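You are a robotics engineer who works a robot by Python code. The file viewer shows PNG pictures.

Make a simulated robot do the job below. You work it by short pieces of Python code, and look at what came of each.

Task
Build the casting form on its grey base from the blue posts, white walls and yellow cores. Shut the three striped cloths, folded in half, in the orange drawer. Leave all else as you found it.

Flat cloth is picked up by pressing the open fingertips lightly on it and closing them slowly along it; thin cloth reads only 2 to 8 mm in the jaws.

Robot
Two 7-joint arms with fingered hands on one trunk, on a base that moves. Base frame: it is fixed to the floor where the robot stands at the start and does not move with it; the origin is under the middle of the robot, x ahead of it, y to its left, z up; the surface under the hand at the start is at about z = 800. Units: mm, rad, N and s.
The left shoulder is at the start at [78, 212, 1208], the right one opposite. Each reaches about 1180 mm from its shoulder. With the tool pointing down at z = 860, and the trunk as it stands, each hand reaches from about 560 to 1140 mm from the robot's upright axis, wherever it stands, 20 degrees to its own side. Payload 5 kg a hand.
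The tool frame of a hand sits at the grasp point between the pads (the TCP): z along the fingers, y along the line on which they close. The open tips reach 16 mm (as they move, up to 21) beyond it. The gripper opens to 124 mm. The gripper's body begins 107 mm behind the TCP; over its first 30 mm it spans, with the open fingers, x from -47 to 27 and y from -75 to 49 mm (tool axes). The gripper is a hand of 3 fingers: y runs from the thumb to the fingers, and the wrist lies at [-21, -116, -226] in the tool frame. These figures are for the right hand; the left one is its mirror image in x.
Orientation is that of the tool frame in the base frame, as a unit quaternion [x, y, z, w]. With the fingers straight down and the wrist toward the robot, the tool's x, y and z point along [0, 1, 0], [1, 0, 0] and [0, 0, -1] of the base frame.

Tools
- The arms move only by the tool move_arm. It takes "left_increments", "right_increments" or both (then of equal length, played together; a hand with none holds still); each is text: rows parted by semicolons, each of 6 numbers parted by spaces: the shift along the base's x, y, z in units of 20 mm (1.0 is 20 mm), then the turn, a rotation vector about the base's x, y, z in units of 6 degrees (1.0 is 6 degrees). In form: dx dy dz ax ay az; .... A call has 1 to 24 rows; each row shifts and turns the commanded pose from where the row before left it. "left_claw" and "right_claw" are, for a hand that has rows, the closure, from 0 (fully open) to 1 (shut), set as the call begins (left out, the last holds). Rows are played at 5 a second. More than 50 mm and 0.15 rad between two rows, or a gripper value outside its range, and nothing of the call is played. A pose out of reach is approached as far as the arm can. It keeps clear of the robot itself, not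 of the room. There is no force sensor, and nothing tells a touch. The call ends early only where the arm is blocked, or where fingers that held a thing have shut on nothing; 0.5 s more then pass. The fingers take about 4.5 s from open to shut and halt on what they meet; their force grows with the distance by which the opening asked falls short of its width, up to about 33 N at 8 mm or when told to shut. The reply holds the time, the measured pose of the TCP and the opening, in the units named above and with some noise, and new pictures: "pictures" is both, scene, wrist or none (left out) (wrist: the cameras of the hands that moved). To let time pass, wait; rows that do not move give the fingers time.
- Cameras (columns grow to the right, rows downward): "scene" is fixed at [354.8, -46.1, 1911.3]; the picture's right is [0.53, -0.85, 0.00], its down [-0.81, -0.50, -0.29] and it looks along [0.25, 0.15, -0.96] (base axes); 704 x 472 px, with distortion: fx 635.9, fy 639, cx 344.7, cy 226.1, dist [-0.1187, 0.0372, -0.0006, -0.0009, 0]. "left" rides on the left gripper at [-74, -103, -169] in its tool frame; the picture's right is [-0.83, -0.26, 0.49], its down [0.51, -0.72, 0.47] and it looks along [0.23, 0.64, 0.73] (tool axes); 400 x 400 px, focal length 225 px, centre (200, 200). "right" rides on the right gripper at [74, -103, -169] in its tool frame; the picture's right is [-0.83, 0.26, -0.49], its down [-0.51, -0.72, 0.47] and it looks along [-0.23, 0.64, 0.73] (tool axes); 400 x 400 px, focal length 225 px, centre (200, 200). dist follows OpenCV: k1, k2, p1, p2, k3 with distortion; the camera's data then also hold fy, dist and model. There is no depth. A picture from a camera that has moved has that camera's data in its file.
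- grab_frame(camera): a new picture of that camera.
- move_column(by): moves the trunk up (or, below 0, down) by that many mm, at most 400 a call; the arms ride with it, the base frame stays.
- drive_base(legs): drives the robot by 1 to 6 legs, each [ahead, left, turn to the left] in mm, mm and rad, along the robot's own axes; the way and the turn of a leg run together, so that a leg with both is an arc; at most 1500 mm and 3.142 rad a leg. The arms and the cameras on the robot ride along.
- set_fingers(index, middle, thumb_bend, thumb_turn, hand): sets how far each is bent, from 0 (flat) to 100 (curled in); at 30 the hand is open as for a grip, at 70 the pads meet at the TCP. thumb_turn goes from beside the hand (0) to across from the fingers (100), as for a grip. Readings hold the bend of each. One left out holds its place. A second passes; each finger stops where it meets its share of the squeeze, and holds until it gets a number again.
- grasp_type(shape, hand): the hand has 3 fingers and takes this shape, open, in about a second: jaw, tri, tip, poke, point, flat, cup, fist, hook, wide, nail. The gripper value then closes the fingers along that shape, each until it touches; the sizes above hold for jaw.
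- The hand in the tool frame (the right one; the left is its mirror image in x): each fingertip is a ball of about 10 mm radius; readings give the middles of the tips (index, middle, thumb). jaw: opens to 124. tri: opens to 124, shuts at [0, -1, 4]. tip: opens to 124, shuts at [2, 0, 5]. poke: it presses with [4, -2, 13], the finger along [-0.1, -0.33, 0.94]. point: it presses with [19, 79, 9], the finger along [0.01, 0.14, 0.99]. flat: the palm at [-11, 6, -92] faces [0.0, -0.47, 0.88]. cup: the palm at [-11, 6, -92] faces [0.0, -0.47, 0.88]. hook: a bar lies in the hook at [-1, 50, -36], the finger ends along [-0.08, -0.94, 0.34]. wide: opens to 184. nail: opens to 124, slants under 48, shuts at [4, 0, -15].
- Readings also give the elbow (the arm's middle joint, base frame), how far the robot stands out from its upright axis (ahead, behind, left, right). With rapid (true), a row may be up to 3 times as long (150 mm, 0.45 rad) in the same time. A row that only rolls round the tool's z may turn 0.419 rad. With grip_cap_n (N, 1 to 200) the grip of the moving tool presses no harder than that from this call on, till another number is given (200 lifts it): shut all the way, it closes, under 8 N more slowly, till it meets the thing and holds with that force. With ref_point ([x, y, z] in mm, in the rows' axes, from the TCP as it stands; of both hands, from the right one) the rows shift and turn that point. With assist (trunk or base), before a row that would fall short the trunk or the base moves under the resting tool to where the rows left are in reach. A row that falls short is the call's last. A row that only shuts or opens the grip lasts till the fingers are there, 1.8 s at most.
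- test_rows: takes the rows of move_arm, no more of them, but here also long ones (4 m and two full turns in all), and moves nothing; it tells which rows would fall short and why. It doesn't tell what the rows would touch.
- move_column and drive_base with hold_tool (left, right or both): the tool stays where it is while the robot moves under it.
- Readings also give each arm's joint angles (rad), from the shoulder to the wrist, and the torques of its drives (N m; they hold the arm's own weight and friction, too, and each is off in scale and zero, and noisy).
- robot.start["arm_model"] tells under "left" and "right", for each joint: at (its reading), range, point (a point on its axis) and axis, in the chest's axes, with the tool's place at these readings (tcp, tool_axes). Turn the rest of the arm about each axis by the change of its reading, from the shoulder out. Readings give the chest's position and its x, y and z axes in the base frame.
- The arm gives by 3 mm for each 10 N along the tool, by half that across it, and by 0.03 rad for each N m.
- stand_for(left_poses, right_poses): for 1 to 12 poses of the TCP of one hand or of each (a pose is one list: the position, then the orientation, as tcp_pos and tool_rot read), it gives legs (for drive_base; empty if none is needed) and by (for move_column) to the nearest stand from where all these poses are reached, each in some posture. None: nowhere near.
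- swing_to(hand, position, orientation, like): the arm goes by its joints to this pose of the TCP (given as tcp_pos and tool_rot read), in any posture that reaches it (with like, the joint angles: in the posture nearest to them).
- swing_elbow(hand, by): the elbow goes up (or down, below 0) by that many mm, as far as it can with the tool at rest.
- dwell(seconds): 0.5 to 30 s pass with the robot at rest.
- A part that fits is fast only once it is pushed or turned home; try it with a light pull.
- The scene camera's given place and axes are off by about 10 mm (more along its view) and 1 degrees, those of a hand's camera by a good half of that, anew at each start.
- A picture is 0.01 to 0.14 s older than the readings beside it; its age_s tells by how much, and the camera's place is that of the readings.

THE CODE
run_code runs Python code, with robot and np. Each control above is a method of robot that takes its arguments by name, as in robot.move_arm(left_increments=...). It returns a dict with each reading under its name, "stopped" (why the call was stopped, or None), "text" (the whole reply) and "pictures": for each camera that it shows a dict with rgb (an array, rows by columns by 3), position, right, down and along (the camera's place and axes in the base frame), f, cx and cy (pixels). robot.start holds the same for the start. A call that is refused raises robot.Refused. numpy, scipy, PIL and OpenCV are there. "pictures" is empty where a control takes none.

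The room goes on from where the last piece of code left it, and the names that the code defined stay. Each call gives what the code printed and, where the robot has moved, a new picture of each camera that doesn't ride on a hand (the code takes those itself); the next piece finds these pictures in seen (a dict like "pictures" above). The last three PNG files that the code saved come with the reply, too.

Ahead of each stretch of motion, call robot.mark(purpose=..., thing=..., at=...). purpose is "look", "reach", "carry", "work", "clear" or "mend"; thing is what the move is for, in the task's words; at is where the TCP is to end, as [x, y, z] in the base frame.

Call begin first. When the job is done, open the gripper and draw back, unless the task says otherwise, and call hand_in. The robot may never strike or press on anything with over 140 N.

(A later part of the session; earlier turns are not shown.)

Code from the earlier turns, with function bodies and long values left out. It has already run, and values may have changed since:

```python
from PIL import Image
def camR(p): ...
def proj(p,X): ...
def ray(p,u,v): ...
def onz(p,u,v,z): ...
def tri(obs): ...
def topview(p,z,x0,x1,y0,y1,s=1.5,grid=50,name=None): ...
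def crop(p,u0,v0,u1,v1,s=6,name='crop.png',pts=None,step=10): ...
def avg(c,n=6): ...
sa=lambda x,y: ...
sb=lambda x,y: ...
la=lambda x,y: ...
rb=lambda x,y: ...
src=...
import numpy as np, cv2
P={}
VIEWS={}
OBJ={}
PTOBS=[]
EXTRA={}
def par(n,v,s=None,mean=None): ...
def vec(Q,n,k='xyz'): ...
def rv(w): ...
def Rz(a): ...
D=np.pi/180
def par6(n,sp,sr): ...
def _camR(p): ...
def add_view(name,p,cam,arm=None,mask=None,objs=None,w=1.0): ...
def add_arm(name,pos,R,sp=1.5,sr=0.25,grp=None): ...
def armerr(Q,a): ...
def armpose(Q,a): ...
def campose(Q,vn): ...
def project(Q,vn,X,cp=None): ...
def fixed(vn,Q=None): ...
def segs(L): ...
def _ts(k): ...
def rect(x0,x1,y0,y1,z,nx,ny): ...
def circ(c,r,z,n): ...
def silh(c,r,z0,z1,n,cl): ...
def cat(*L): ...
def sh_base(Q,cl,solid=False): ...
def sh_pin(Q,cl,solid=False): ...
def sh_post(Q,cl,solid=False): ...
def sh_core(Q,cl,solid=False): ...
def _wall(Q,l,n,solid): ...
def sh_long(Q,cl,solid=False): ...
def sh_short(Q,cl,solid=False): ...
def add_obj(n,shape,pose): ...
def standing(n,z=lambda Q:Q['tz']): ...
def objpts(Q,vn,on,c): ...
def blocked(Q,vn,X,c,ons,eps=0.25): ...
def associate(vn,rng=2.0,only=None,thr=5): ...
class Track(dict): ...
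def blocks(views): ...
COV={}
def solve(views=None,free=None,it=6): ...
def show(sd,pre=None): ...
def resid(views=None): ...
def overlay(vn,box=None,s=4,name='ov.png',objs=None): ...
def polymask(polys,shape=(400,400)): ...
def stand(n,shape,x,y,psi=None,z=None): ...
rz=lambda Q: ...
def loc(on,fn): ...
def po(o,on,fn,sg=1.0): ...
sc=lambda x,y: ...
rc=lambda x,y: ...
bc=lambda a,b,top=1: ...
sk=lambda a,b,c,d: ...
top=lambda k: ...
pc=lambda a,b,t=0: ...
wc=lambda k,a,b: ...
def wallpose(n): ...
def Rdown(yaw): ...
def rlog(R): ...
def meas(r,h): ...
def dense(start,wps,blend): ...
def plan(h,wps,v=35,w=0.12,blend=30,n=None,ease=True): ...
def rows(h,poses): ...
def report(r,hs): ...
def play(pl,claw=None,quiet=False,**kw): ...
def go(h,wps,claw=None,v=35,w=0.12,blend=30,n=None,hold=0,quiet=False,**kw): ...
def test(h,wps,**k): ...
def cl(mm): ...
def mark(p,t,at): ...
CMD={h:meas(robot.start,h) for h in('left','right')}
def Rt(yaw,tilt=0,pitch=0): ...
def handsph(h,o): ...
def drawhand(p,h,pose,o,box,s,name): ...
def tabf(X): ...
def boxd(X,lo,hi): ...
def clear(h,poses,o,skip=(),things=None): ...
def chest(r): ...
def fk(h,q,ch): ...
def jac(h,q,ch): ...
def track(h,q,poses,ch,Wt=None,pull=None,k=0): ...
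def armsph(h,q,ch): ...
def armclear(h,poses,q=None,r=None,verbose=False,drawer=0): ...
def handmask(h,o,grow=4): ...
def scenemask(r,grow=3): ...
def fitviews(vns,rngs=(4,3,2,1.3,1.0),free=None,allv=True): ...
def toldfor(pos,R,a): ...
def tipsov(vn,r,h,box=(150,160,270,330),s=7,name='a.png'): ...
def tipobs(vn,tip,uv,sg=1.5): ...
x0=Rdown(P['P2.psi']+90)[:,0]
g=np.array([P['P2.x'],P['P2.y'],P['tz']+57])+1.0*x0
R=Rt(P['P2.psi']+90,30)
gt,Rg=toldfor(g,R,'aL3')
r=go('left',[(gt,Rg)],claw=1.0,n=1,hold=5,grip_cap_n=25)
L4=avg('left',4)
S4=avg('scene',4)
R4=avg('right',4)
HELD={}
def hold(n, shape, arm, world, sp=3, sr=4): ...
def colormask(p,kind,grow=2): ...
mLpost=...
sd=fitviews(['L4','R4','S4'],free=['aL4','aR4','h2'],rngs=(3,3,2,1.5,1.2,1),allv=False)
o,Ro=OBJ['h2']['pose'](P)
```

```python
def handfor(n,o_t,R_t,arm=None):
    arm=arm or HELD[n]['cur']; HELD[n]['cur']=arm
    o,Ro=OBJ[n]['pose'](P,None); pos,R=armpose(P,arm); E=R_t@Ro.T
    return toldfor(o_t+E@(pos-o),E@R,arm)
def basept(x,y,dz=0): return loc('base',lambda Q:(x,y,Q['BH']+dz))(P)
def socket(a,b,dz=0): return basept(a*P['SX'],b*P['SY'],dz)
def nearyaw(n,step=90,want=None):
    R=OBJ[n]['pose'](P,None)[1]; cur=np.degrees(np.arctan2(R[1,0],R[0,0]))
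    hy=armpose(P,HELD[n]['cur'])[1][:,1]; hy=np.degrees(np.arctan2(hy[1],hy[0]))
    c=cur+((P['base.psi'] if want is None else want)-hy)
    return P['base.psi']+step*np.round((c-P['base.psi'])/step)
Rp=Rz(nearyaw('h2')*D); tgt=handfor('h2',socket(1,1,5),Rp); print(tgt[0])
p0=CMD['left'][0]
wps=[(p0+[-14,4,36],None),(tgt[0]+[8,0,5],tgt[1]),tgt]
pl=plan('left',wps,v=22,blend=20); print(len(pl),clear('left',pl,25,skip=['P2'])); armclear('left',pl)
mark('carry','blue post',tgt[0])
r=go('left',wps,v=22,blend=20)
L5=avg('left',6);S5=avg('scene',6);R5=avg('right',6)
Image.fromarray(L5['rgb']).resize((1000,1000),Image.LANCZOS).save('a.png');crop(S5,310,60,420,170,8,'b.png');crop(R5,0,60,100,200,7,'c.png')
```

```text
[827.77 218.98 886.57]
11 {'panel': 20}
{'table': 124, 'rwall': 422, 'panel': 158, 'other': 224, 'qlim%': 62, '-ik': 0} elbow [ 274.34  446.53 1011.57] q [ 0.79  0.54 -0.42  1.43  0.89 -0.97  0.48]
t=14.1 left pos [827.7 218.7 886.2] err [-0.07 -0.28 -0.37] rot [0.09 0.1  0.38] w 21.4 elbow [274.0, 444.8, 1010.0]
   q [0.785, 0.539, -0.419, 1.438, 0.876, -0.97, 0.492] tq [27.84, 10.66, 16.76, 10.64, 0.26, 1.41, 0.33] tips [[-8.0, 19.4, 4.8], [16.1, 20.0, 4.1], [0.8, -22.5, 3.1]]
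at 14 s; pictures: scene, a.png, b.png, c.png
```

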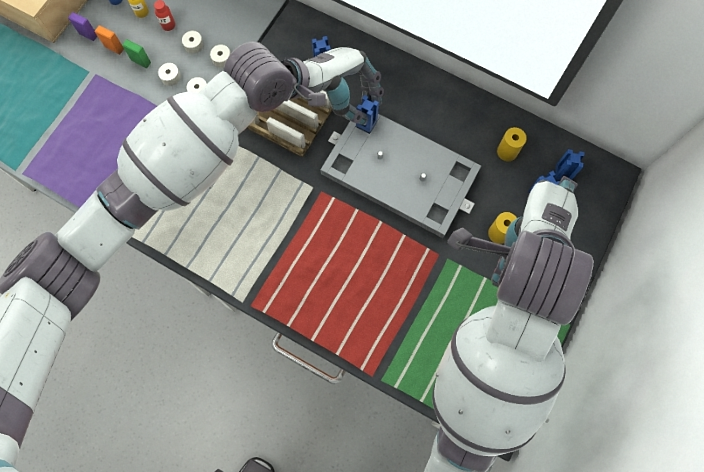

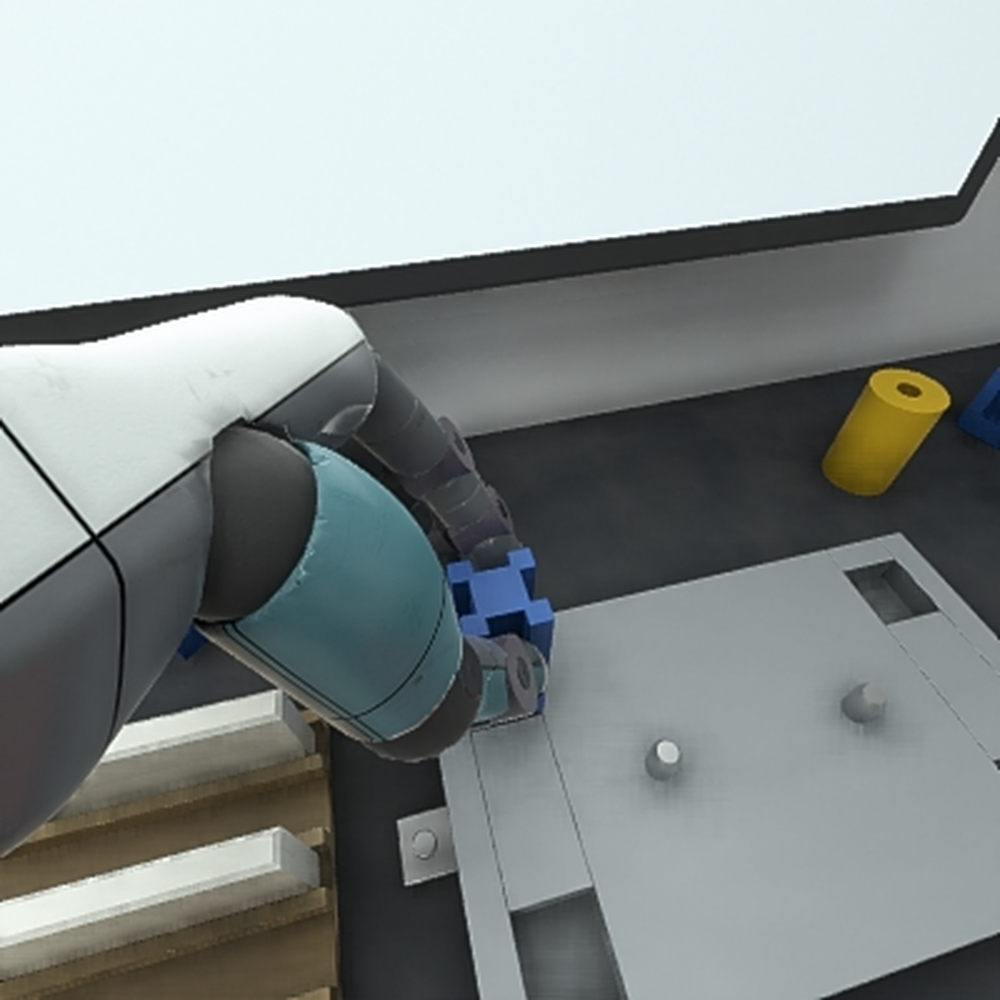

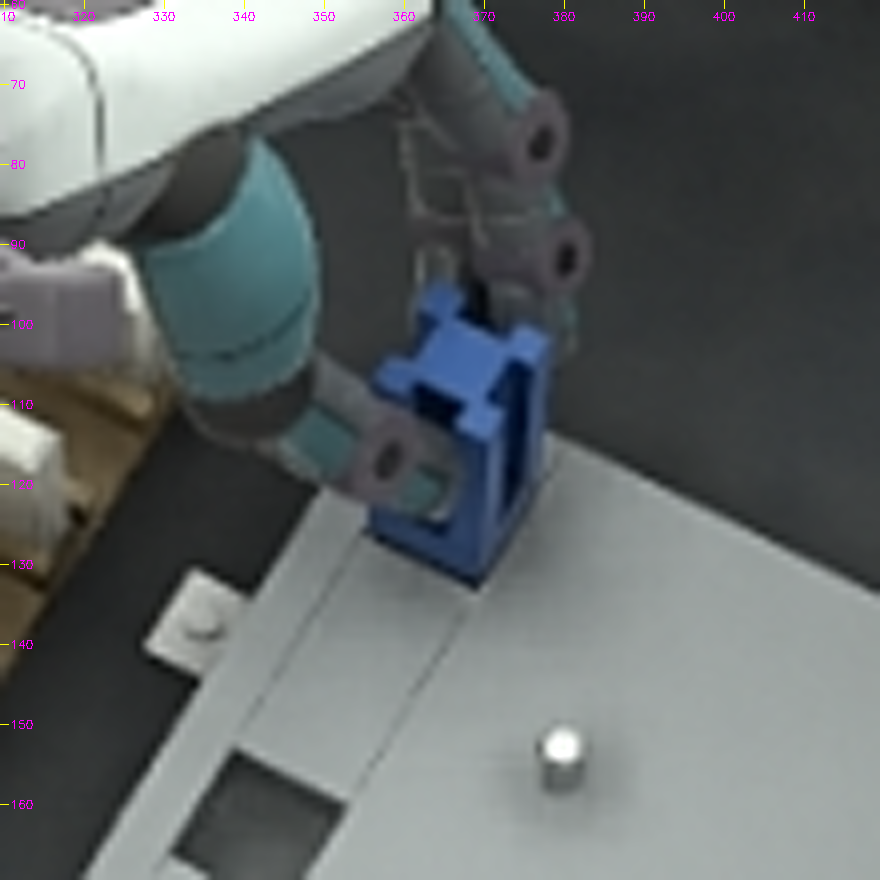

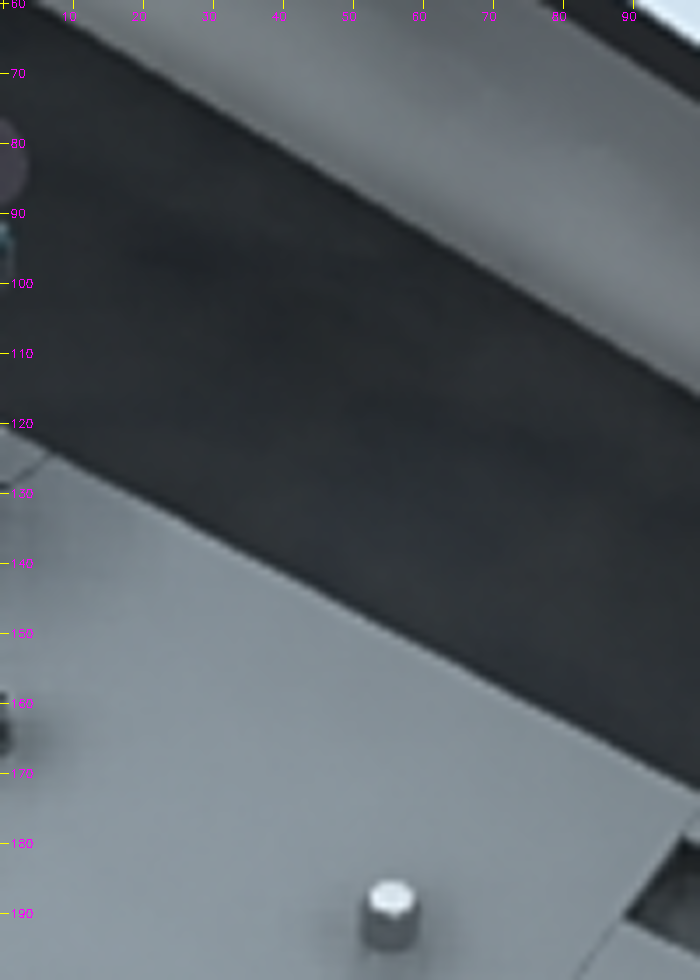

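```python
add_arm('aL5',*meas(r,'left'),grp='gL')
add_view('L5',L5,'left','aL5',mLpost,['base','pin1','pin2','C1','h2','W2','W1'])
add_view('S5',S5,'scene',None,polymask([[(300,50),(385,50),(385,100),(379,98),(367,93),(360,93),(354,103),(354,108),(364,110),(368,118),(366,126),(355,123),(330,115),(300,120)]],(472,704))|scenemask(r)&(np.arange(704)[None]>440),['base','h2'])
for vn in('L5','S5'): HELD['h2']['arm'][vn]='aL5'
HELD['h2']['cur']='aL5'
EXTRA['h2z']=lambda Q:np.array([(OBJ['h2']['pose'](Q,'L4')[0][2]-Q['tz']-.3)/.5])
sd=fitviews(['L5','S5'],free=['aL5'],rngs=(3,2,1.5),allv=False)
sd=fitviews(['L4','R4','S4','L5','S5'],free=['aL4','aL5','aR4','h2'],rngs=(1.5,1.2,1),allv=True); show(sd,['aL4','aL5','h2','gL','cam','B','S','P.','PA','POH','tz']); resid(['L5','S5'])
def rel(n,target):
    def f(Q):
        o,Ro=OBJ[n]['pose'](Q,None); ob,Rb=OBJ['base']['pose'](Q,None); M=Rb.T@Ro
        yaw=np.degrees(np.arctan2(M[1,0],M[0,0])); return np.r_[(o-ob)@Rb-np.array(target(Q)),M[:2,2]/D,(yaw+45)%90-45]
    v=f(P); ix=COV['ix']; J=np.zeros((6,len(ix))); t=Track(P); f(t)
    for k in t.used:
        if k in ix: o=P[k];P[k]=o+1e-3;J[:,ix[k]]=(f(P)-v)/1e-3;P[k]=o
    print('rel xyz, lean x y, yaw',v,'sd',np.sqrt(np.diag(J@COV['C']@J.T))); return v
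skt=lambda a,b:(lambda Q:(a*Q['SX'],b*Q['SY'],Q['BH']))
rel('h2',skt(1,1))
overlay('L5',None,3,'a.png'); overlay('S5',(340,85,400,145),14,'b.png')
```

```text
BH 22.86(0.19); BL 129.70(0.46); BW 76.83(0.27); PA 14.94(0.06); POH 74.54(0.31); SH 15.56(0.06); SX 46.87(0.17); SY 99.73(0.35); aL4.a 0.06(0.20); aL4.b -0.12(0.19); aL4.c 0.10(0.12); aL4.x -0.05(0.77); aL4.y 1.04(0.79); aL4.z 0.02(0.72); aL5.a 0.01(0.15); aL5.b -0.08(0.16); aL5.c 0.02(0.11); aL5.x -1.13(0.82); aL5.y 0.56(0.92); aL5.z -0.14(0.67); cam_left.a 0.30(0.20); cam_left.b 0.07(0.22); cam_left.c -0.21(0.27); cam_left.x -3.21(1.21); cam_left.y 1.28(1.19); cam_left.z 5.26(1.72); cam_right.a -0.07(0.28); cam_right.b -0.25(0.28); cam_right.c -0.03(0.30); cam_right.x -2.20(1.90); cam_right.y 0.53(1.77); cam_right.z 3.66(2.55); cam_scene.a 0.17(0.08); cam_scene.b 0.69(0.09); cam_scene.c 0.10(0.20); cam_scene.x -5.48(2.98); cam_scene.y -8.26(2.46); cam_scene.z -13.04(3.95); gL.a 0.08(0.21); gL.b 0.02(0.19); gL.c 0.01(0.25); gL.x 0.10(1.79); gL.y 1.15(1.74); gL.z -0.47(1.63); h2.a -1.62(0.31); h2.b 0.42(0.27); h2.c -1.26(0.36); h2.x 0.77(0.90); h2.y -3.88(1.17); h2.z -0.55(1.63); tz 801.08(1.87)
('L5', 'base') 104 0.07 | ('L5', 'pin1') 16 0.08 | ('L5', 'pin2') 10 0.09 | ('L5', 'C1') 79 0.09 | ('L5', 'h2') 32 0.16 | ('L5', 'W2') 29 0.06 | ('L5', 'W1') 4 0.10 | ('S5', 'base') 226 0.04 | ('S5', 'h2') 82 0.12 | 
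rel xyz, lean x y, yaw [-1.88 -1.28  4.03  0.9  -0.   -0.16] sd [0.31 0.2  0.42 0.26 0.18 0.24]
at 14 s; pictures: a.png, b.png
```

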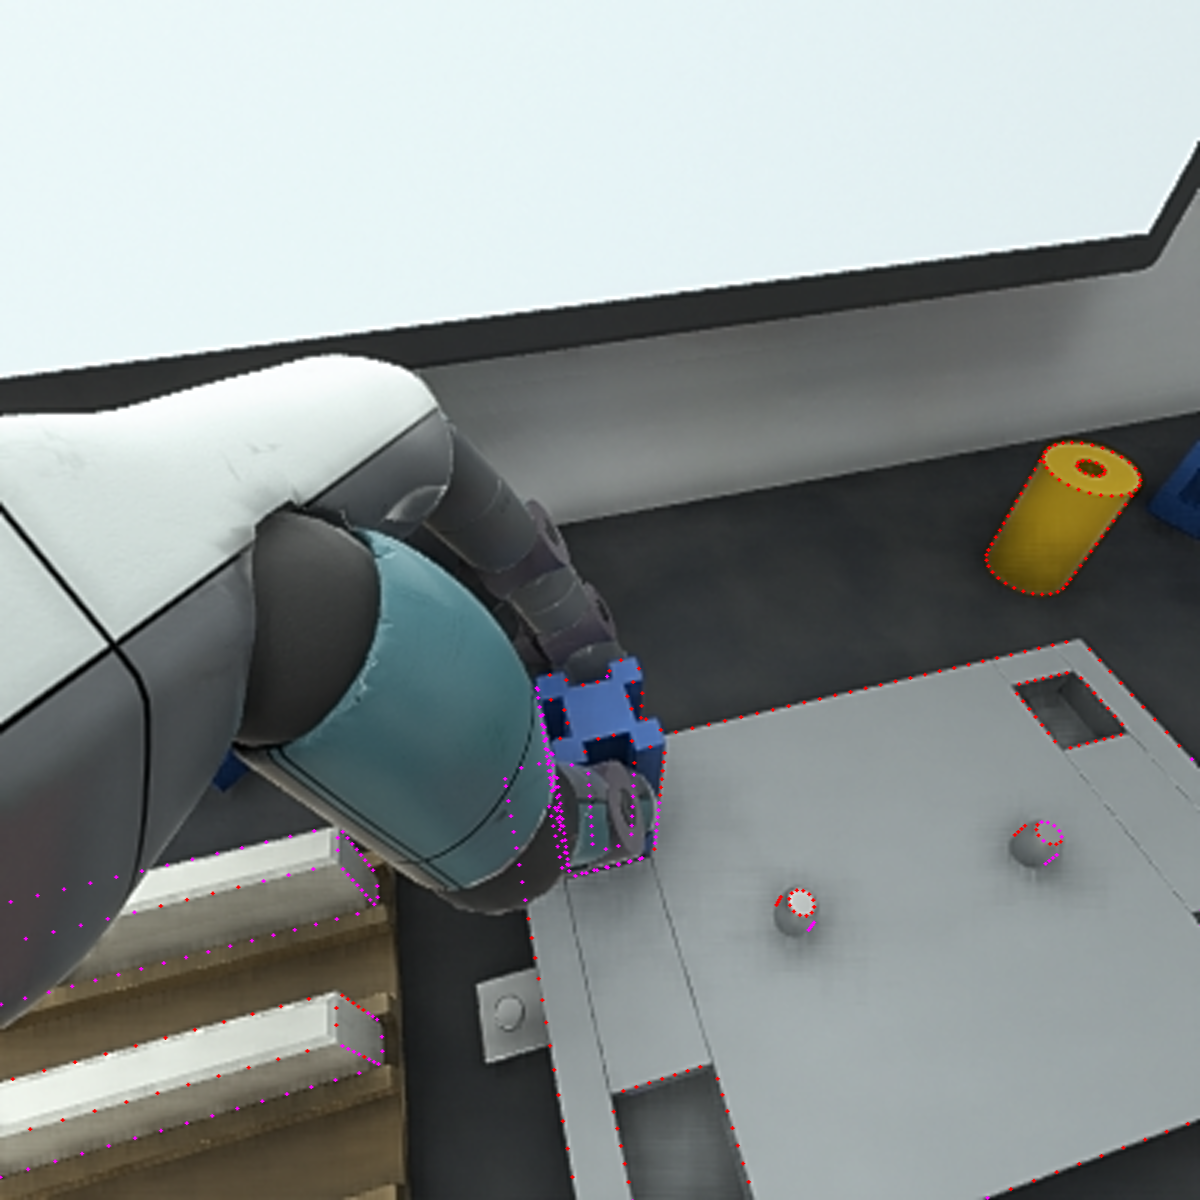

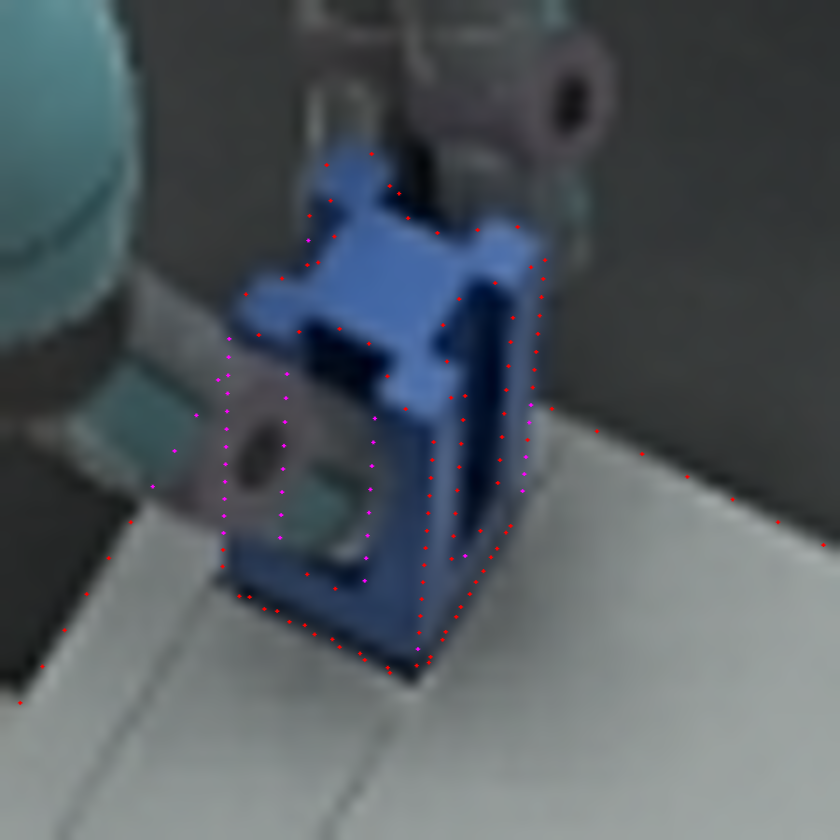

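```python
import re
s_=src[src.index('def associate'):src.index('class Track')]
s_=s_.replace("        X,T=objpts(P,vn,on,c); T=T","        im=v['lin']; shp=OBJ[on]['shape'].__name__\n        if shp=='sh_post': im=np.repeat((im[...,2]-.5*(im[...,0]+im[...,1]))[...,None],3,-1)*1.3\n        if shp=='sh_core' and on.startswith('h'): im=np.repeat((.5*(im[...,0]+im[...,1])-im[...,2])[...,None],3,-1)\n        X,T=objpts(P,vn,on,c); T=T").replace('thr=5','thr=4')
exec(s_)
for rng in(1.5,1.2,1.0):
    for vn in VIEWS: associate(vn,rng)
    sd=solve(it=3)
show(sd,['aL4','aL5','h2','B','S','P.','PA','PG','PK','POH','tz']); resid(['L4','R4','S4','L5','S5'])
rel('h2',skt(1,1))
overlay('L5',(160,200,260,310),8,'a.png'); overlay('S5',(340,85,400,145),14,'b.png')
```

```text
BH 22.43(0.18); BL 129.80(0.46); BW 76.87(0.27); PA 15.01(0.06); PG 6.46(0.05); PK 9.40(0.07); POH 73.84(0.30); SH 15.57(0.06); SX 46.88(0.17); SY 99.82(0.35); aL4.a 0.03(0.20); aL4.b -0.01(0.19); aL4.c 0.06(0.12); aL4.x 0.08(0.77); aL4.y 0.81(0.79); aL4.z 0.29(0.72); aL5.a 0.02(0.15); aL5.b -0.11(0.16); aL5.c 0.00(0.11); aL5.x -1.09(0.82); aL5.y 0.53(0.92); aL5.z -0.11(0.66); h2.a -0.75(0.30); h2.b 0.80(0.28); h2.c -1.13(0.37); h2.x 0.80(0.90); h2.y -3.50(1.17); h2.z -0.41(1.63); tz 801.25(1.87)
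('L4', 'base') 56 0.09 | ('L4', 'h2') 28 0.11 | ('R4', 'base') 145 0.09 | ('R4', 'pin2') 20 0.07 | ('R4', 'C1') 78 0.11 | ('R4', 'C2') 77 0.07 | ('R4', 'P3') 97 0.22 | ('R4', 'P4') 35 0.16 | ('R4', 'h2') 58 0.25 | ('S4', 'h2') 20 0.14 | ('L5', 'base') 104 0.07 | ('L5', 'pin1') 16 0.07 | ('L5', 'pin2') 11 0.12 | ('L5', 'C1') 79 0.10 | ('L5', 'h2') 29 0.19 | ('L5', 'W2') 29 0.05 | ('L5', 'W1') 4 0.06 | ('S5', 'base') 226 0.05 | ('S5', 'h2') 64 0.15 | 
rel xyz, lean x y, yaw [-0.54 -0.87  4.44  0.01 -0.38 -0.04] sd [0.31 0.21 0.44 0.24 0.19 0.26]
at 14 s; pictures: a.png, b.png
```

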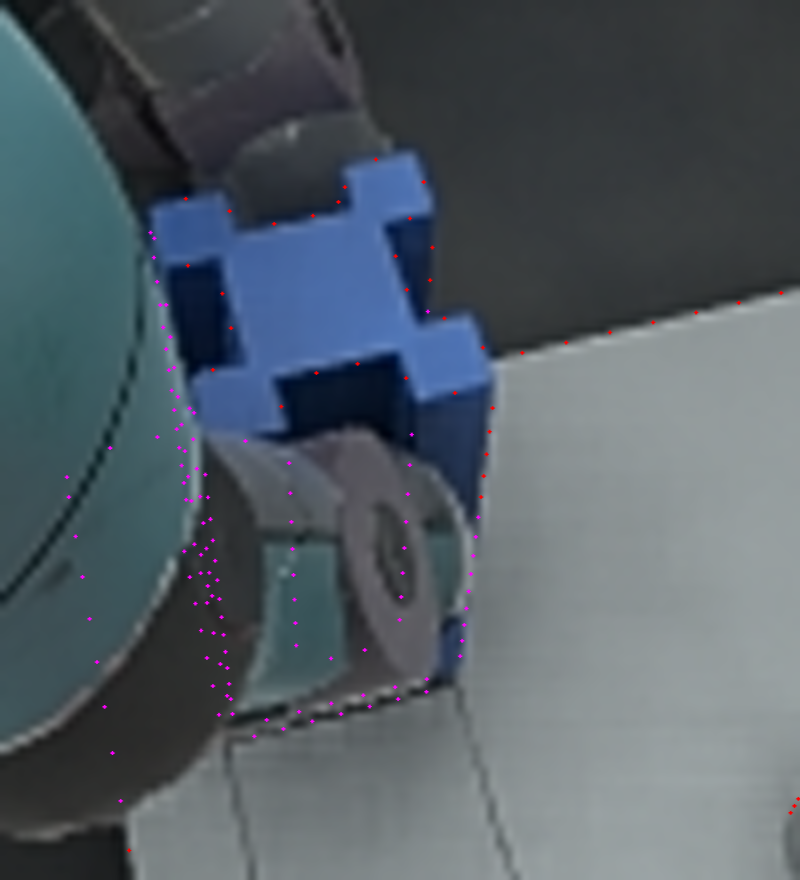

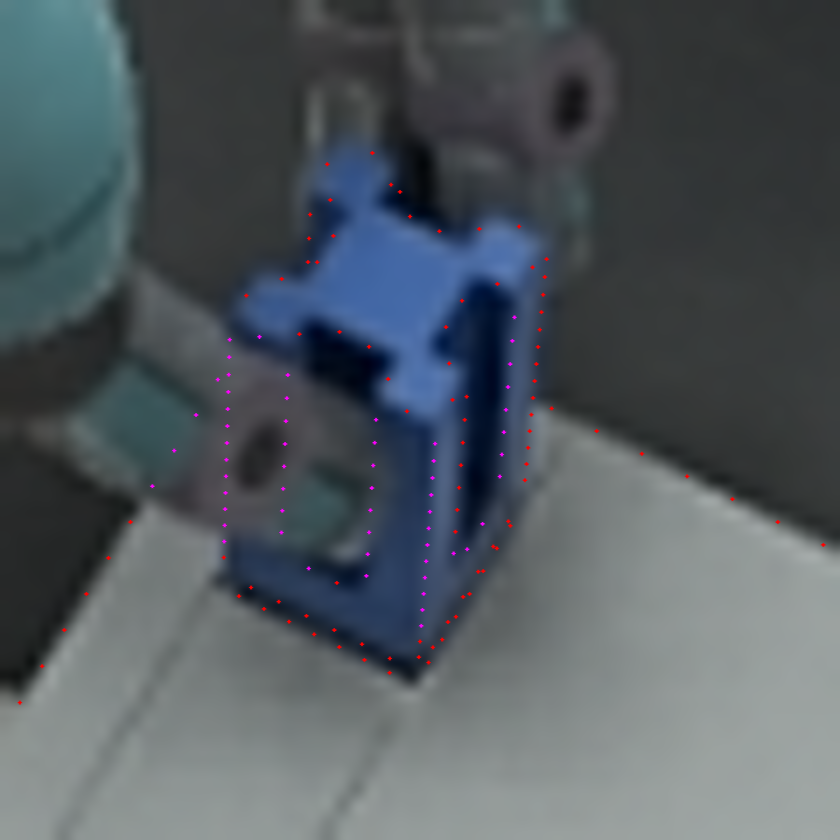

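```python
def correct(h,n,v,dz=0,rot=True):
    # commanded pose that cancels the measured offset v (base-plate axes) and goes dz down
    ob,Rb=OBJ['base']['pose'](P,None); o,Ro=OBJ[n]['pose'](P,None); pos,R=armpose(P,HELD[n]['cur'])
    E=rv(Rb@np.array([v[4],-v[3],-v[5]])*D) if rot else np.eye(3)
    d=(o-Rb@np.array([v[0],v[1],0])+E@(pos-o))-pos
    return CMD[h][0]+d-[0,0,dz],E@CMD[h][1]
def force(r,r0,h):
    J=jac(h,r[h+'_joint angles'],chest(r))[0]; dt=np.array(r[h+'_joint torques'])-r0[h+'_joint torques']
    return np.linalg.lstsq(J[:3].T/1000,dt,rcond=None)[0]
v=np.array([-.6,-.7,4.4,0,-.3,0]); a=correct('left','h2',v,1.0); b=(a[0]-[0,0,6.4],a[1]); r5=r
mark('carry','blue post',b[0]-[0,0,12])
r=play({'left':[a,a,(a[0]-[0,0,2],a[1]),(a[0]-[0,0,4.2],a[1]),b]}); print(force(r,r5,'left'))
L6=avg('left',4);S6=avg('scene',4)
crop(L6,160,200,260,310,8,'a.png');crop(S6,340,85,400,145,14,'b.png')
```

```text
t=15.4 left pos [828.7 220.2 880.7] err [0.38 0.19 1.53] rot [0.39 0.12 0.38] w 21.4 elbow [273.8, 444.1, 1008.9]
   q [0.784, 0.538, -0.419, 1.424, 0.881, -0.962, 0.48] tq [25.6, 11.08, 14.83, 9.35, -0.04, 1.19, 0.21] tips [[-8.0, 19.4, 4.8], [16.1, 20.0, 4.1], [0.8, -22.5, 3.1]]
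[-0.16  0.08 -3.01]
at 15 s; pictures: scene, a.png, b.png
```

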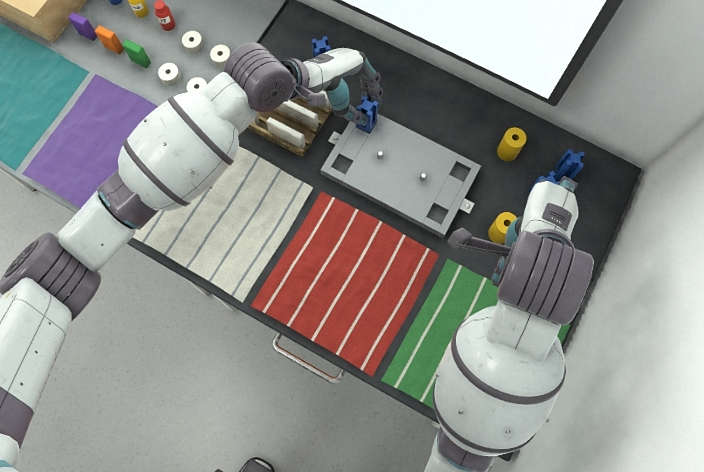

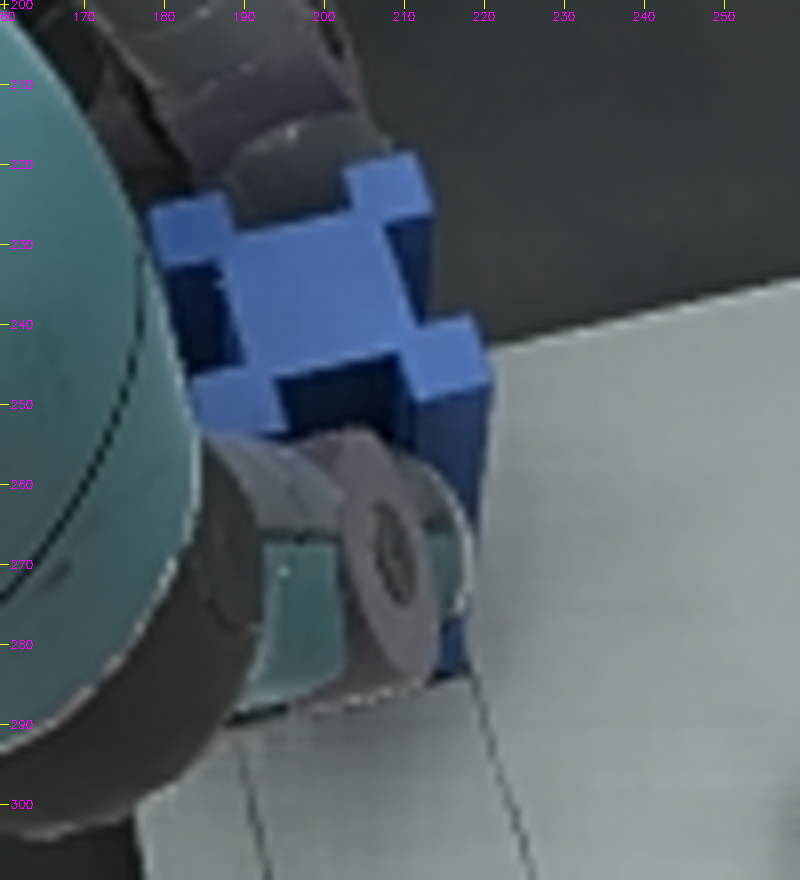

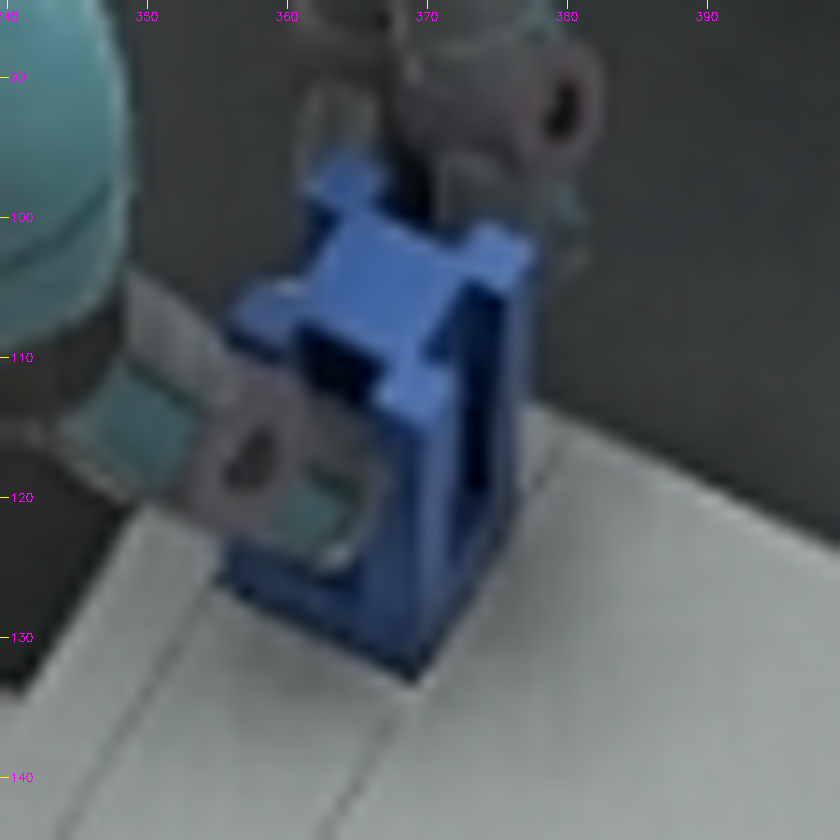

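```python
add_arm('aL6',*meas(r,'left'),grp='gL')
add_view('L6',L6,'left','aL6',mLpost,['base','pin1','pin2','C1','h2','W2','W1'])
add_view('S6',S6,'scene',None,VIEWS['S5']['mask'],['base','h2'])
for vn in('L6','S6'): HELD['h2']['arm'][vn]='aL6'
HELD['h2']['cur']='aL6'
for c in 'xyzabc': P['aL6.'+c]=P['aL5.'+c]
sd=fitviews(['L6'],free=['aL6'],rngs=(2,1.5,1),allv=False); show(sd); show(solve(['L5'],free=['aL5']))
sd=fitviews(['L6','S6'],free=['aL6'],rngs=(1,),allv=True); rel('h2',skt(1,1))
HELD['h2']['cur']='aL5'; rel('h2',skt(1,1)); HELD['h2']['cur']='aL6'
def socketzoom(vn,a,b,name,half=35,s=14):
    p=fixed(vn); c=socket(a,b); ob,Rb=OBJ['base']['pose'](P,None); n=2*half*s
    g=(np.arange(n)+.5)/s-half; X=c+(-g[:,None,None])*Rb[:,0]+(-g[None,:,None])*Rb[:,1]; uv=proj(p,X).astype(np.float32)
    im=cv2.remap(p['rgb'],uv[...,0],uv[...,1],cv2.INTER_CUBIC); im=(255*(im/255.)**.7).astype(np.uint8); k=int((half-P['SH'])*s)
    for i in range(k,n-k,12):
        for q in((i,k),(i,n-k),(k,i),(n-k,i)): cv2.circle(im,q,1,(255,0,0),-1)
    Image.fromarray(im).save(name)
socketzoom('L6',1,1,'a.png');socketzoom('S6',1,1,'b.png')
```

```text
aL6.a 0.02(0.06); aL6.b -0.11(0.07); aL6.c 0.00(0.01); aL6.x -0.97(0.08); aL6.y 0.70(0.07); aL6.z -0.09(0.18)
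aL5.a 0.02(0.06); aL5.b -0.11(0.07); aL5.c 0.00(0.01); aL5.x -1.10(0.08); aL5.y 0.53(0.08); aL5.z -0.07(0.19)
rel xyz, lean x y, yaw [ 0.85  0.73 -1.18 -0.08 -0.35 -0.11] sd [0.28 0.19 0.38 0.23 0.17 0.21]
rel xyz, lean x y, yaw [-0.35 -0.89  4.31 -0.09 -0.35 -0.11] sd [0.28 0.19 0.38 0.22 0.17 0.21]
at 15 s; pictures: a.png, b.png
```

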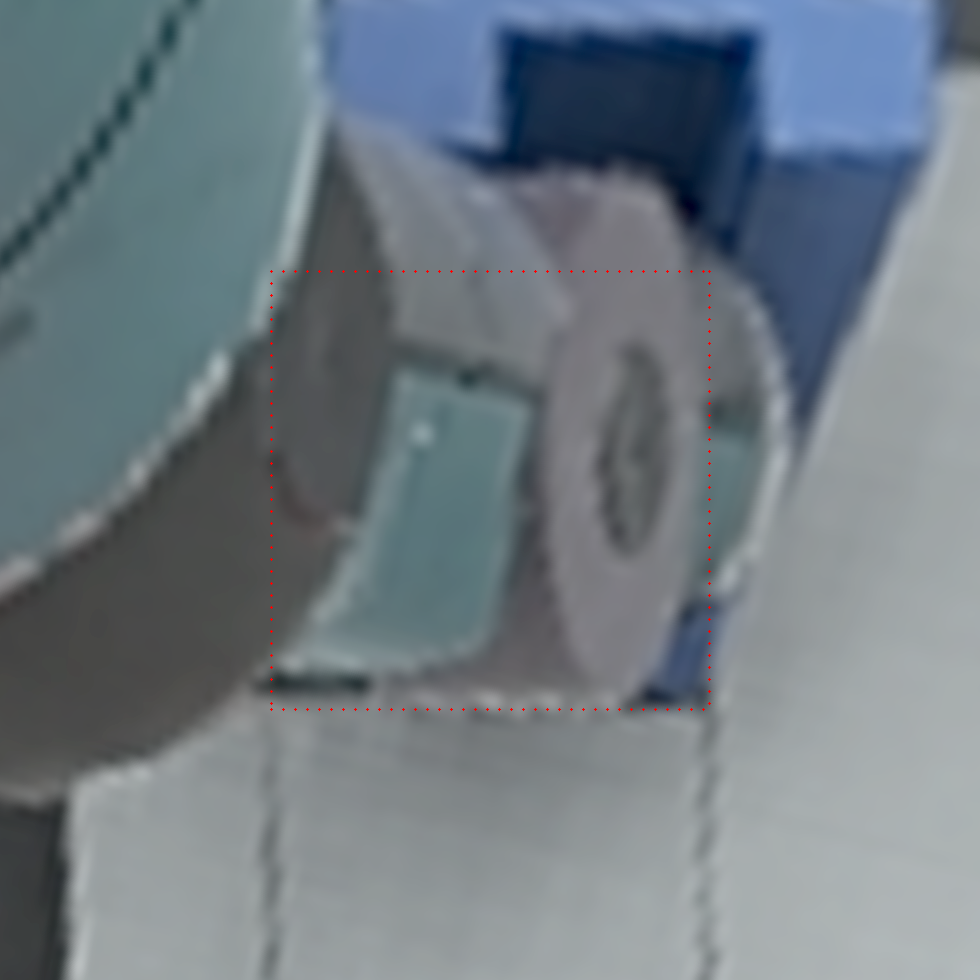

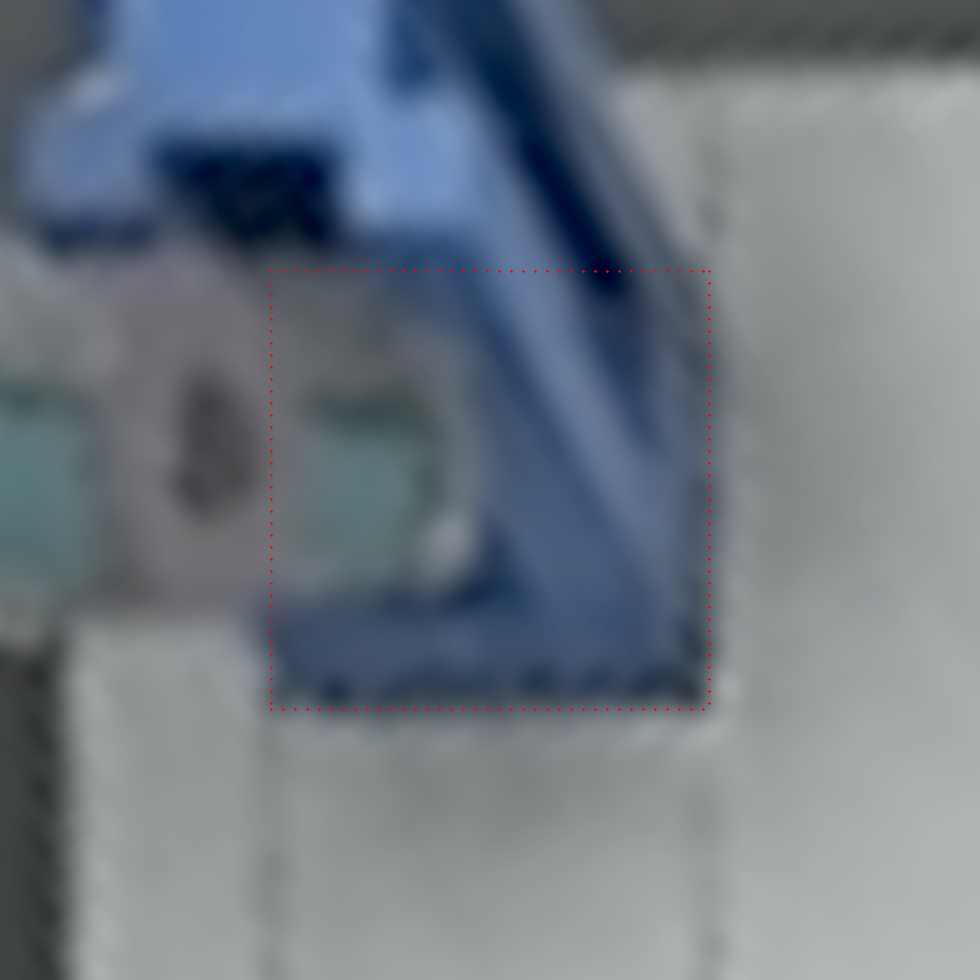

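```python
c=CMD['left']; Rb=OBJ['base']['pose'](P)[1]
def bshift(c,x,y,z): return (c[0]+Rb@np.array([x,y,z],float),c[1])
r=play({'left':[bshift(c,-.8,-.8,.8),bshift(c,-.9,-.8,0),bshift(c,-.9,-.8,-1.5),bshift(c,-.9,-.8,-3)]}); print(force(r,r5,'left'))
```

```text
t=16.5 left pos [827.7 220.1 878.9] err [0.24 0.93 2.73] rot [0.32 0.04 0.4 ] w 21.4 elbow [272.9, 444.2, 1008.1]
   q [0.778, 0.536, -0.417, 1.424, 0.88, -0.958, 0.48] tq [23.31, 11.07, 13.25, 8.31, -0.21, 0.66, 0.09] tips [[-8.0, 19.4, 4.8], [16.1, 20.0, 4.1], [0.8, -22.5, 3.1]]
[-1.05 -0.08 -5.51]
at 17 s; pictures: scene
```

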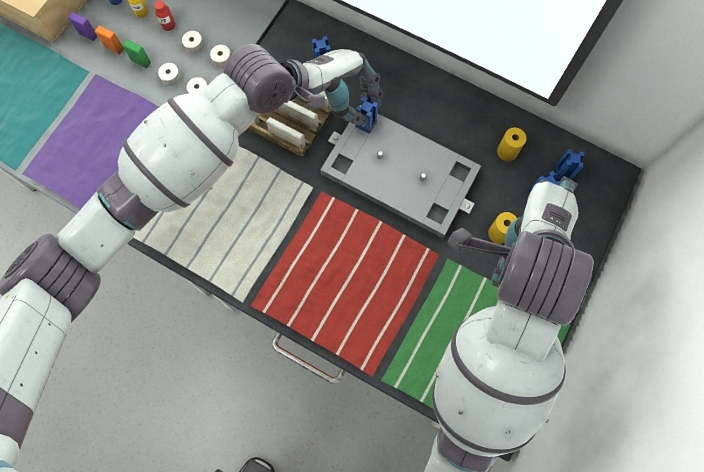

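```python
L7=avg('left',4);S7=avg('scene',4)
add_arm('aL7',*meas(r,'left'),grp='gL')
for c_ in 'xyzabc': P['aL7.'+c_]=P['aL6.'+c_]
HELD['h2']['cur']='aL7'; hold('h2b',sh_post,'aL7',OBJ['h2']['pose'](P),1.5,2)
add_view('L7',L7,'left','aL7',mLpost,['base','pin1','pin2','C1','h2b','W2','W1'])
add_view('S7',S7,'scene',None,VIEWS['S5']['mask'],['base','h2b'])
sd=fitviews(['L7','S7'],free=['aL7','h2b'],rngs=(2,1.5,1,1),allv=False); show(sd); rel('h2b',skt(1,1))
a=np.hstack([crop(x,170,210,235,300,8,None) for x in(L5,L7)]); Image.fromarray(a).save('a.png')
a=np.hstack([crop(x,348,88,385,140,12,None) for x in(S5,S6,S7)]); Image.fromarray(a).save('b.png')
socketzoom('S7',1,1,'c.png')
```

```text
aL7.a 0.01(0.06); aL7.b -0.10(0.07); aL7.c 0.00(0.01); aL7.x -0.81(0.08); aL7.y 0.30(0.07); aL7.z 0.00(0.19); h2b.a 0.81(0.60); h2b.b -0.09(0.38); h2b.c -0.19(0.37); h2b.x -0.02(0.10); h2b.y 0.17(0.25); h2b.z 0.41(0.39)
rel xyz, lean x y, yaw [ 0.85  0.36 -2.5  -0.98 -0.17 -0.28] sd [0.74 0.44 0.43 0.6  0.38 0.37]
at 17 s; pictures: a.png, b.png, c.png
```

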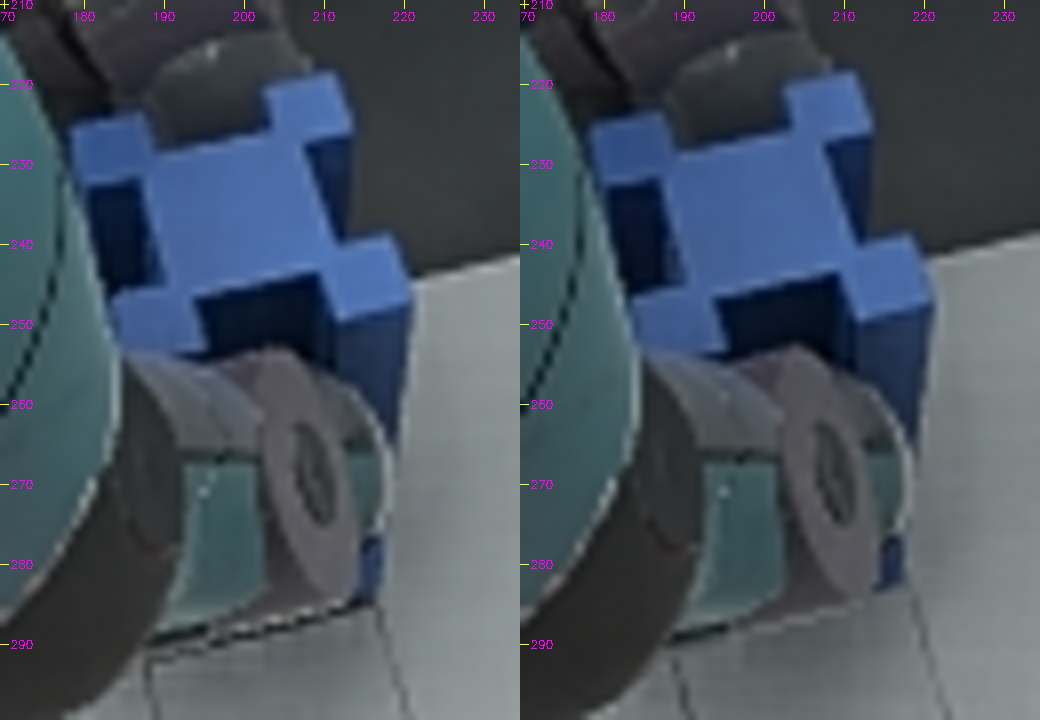

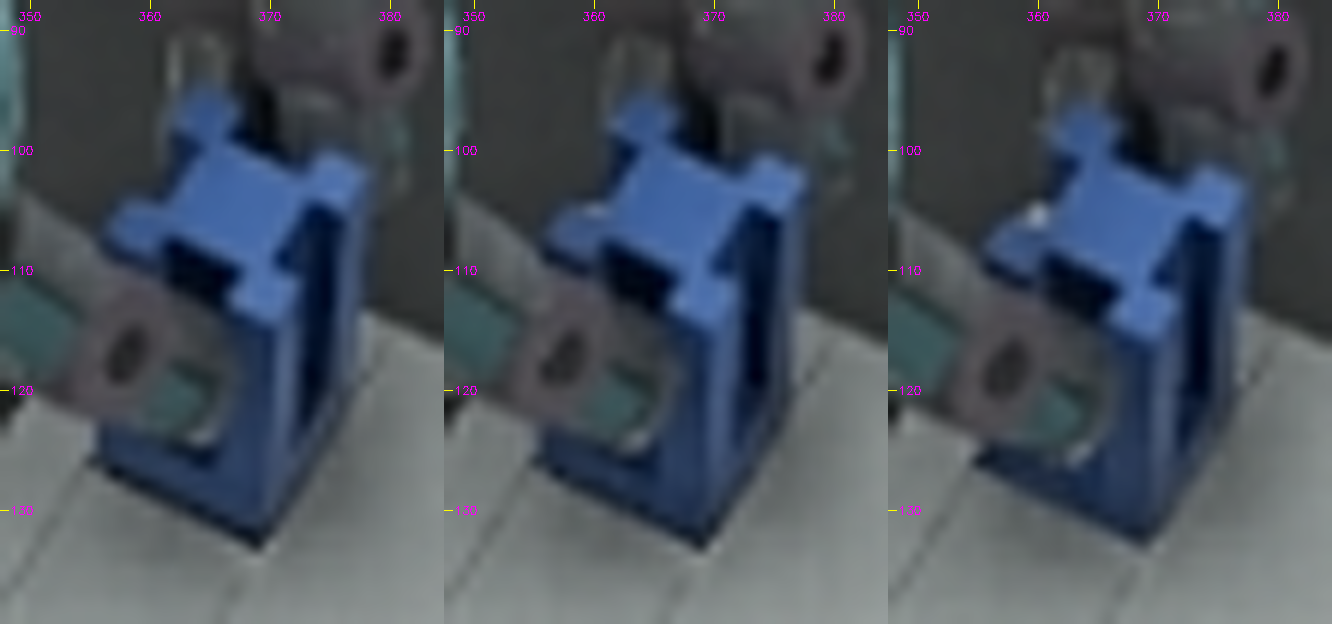

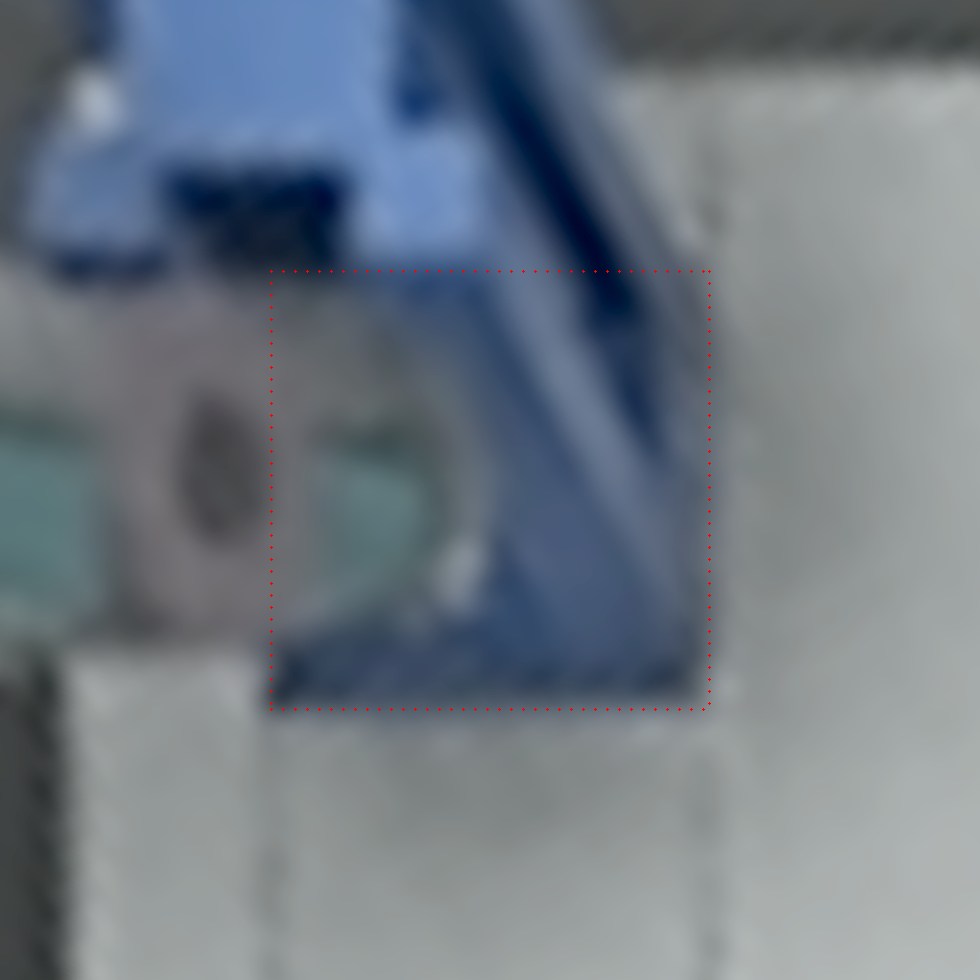

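```python
c=CMD['left']; mark('work','blue post',c[0]-[0,0,12])
r=play({'left':[bshift(c,0,0,-k) for k in(1.7,3.5,5.2,7)]},grip_cap_n=200); print(force(r,r5,'left'))
L8=avg('left',4);S8=avg('scene',4)
a=np.hstack([crop(x,170,210,235,300,8,None) for x in(L5,L8)]); Image.fromarray(a).save('a.png')
a=np.hstack([crop(x,348,88,385,140,12,None) for x in(S7,S8)]); Image.fromarray(a).save('b.png')
```

```text
t=17.6 left pos [827.4 220.2 873.3] err [-0.06  1.03  4.13] rot [0.39 0.12 0.38] w 20.5 elbow [271.8, 441.8, 1006.8]
   q [0.777, 0.534, -0.419, 1.415, 0.88, -0.949, 0.473] tq [22.0, 10.63, 11.35, 7.66, -0.54, 0.4, 0.06] tips [[-8.8, 17.5, 4.8], [14.9, 20.1, 4.5], [1.2, -21.8, 3.2]]
[-0.66 -0.98 -7.79]
at 18 s; pictures: scene, a.png, b.png
```

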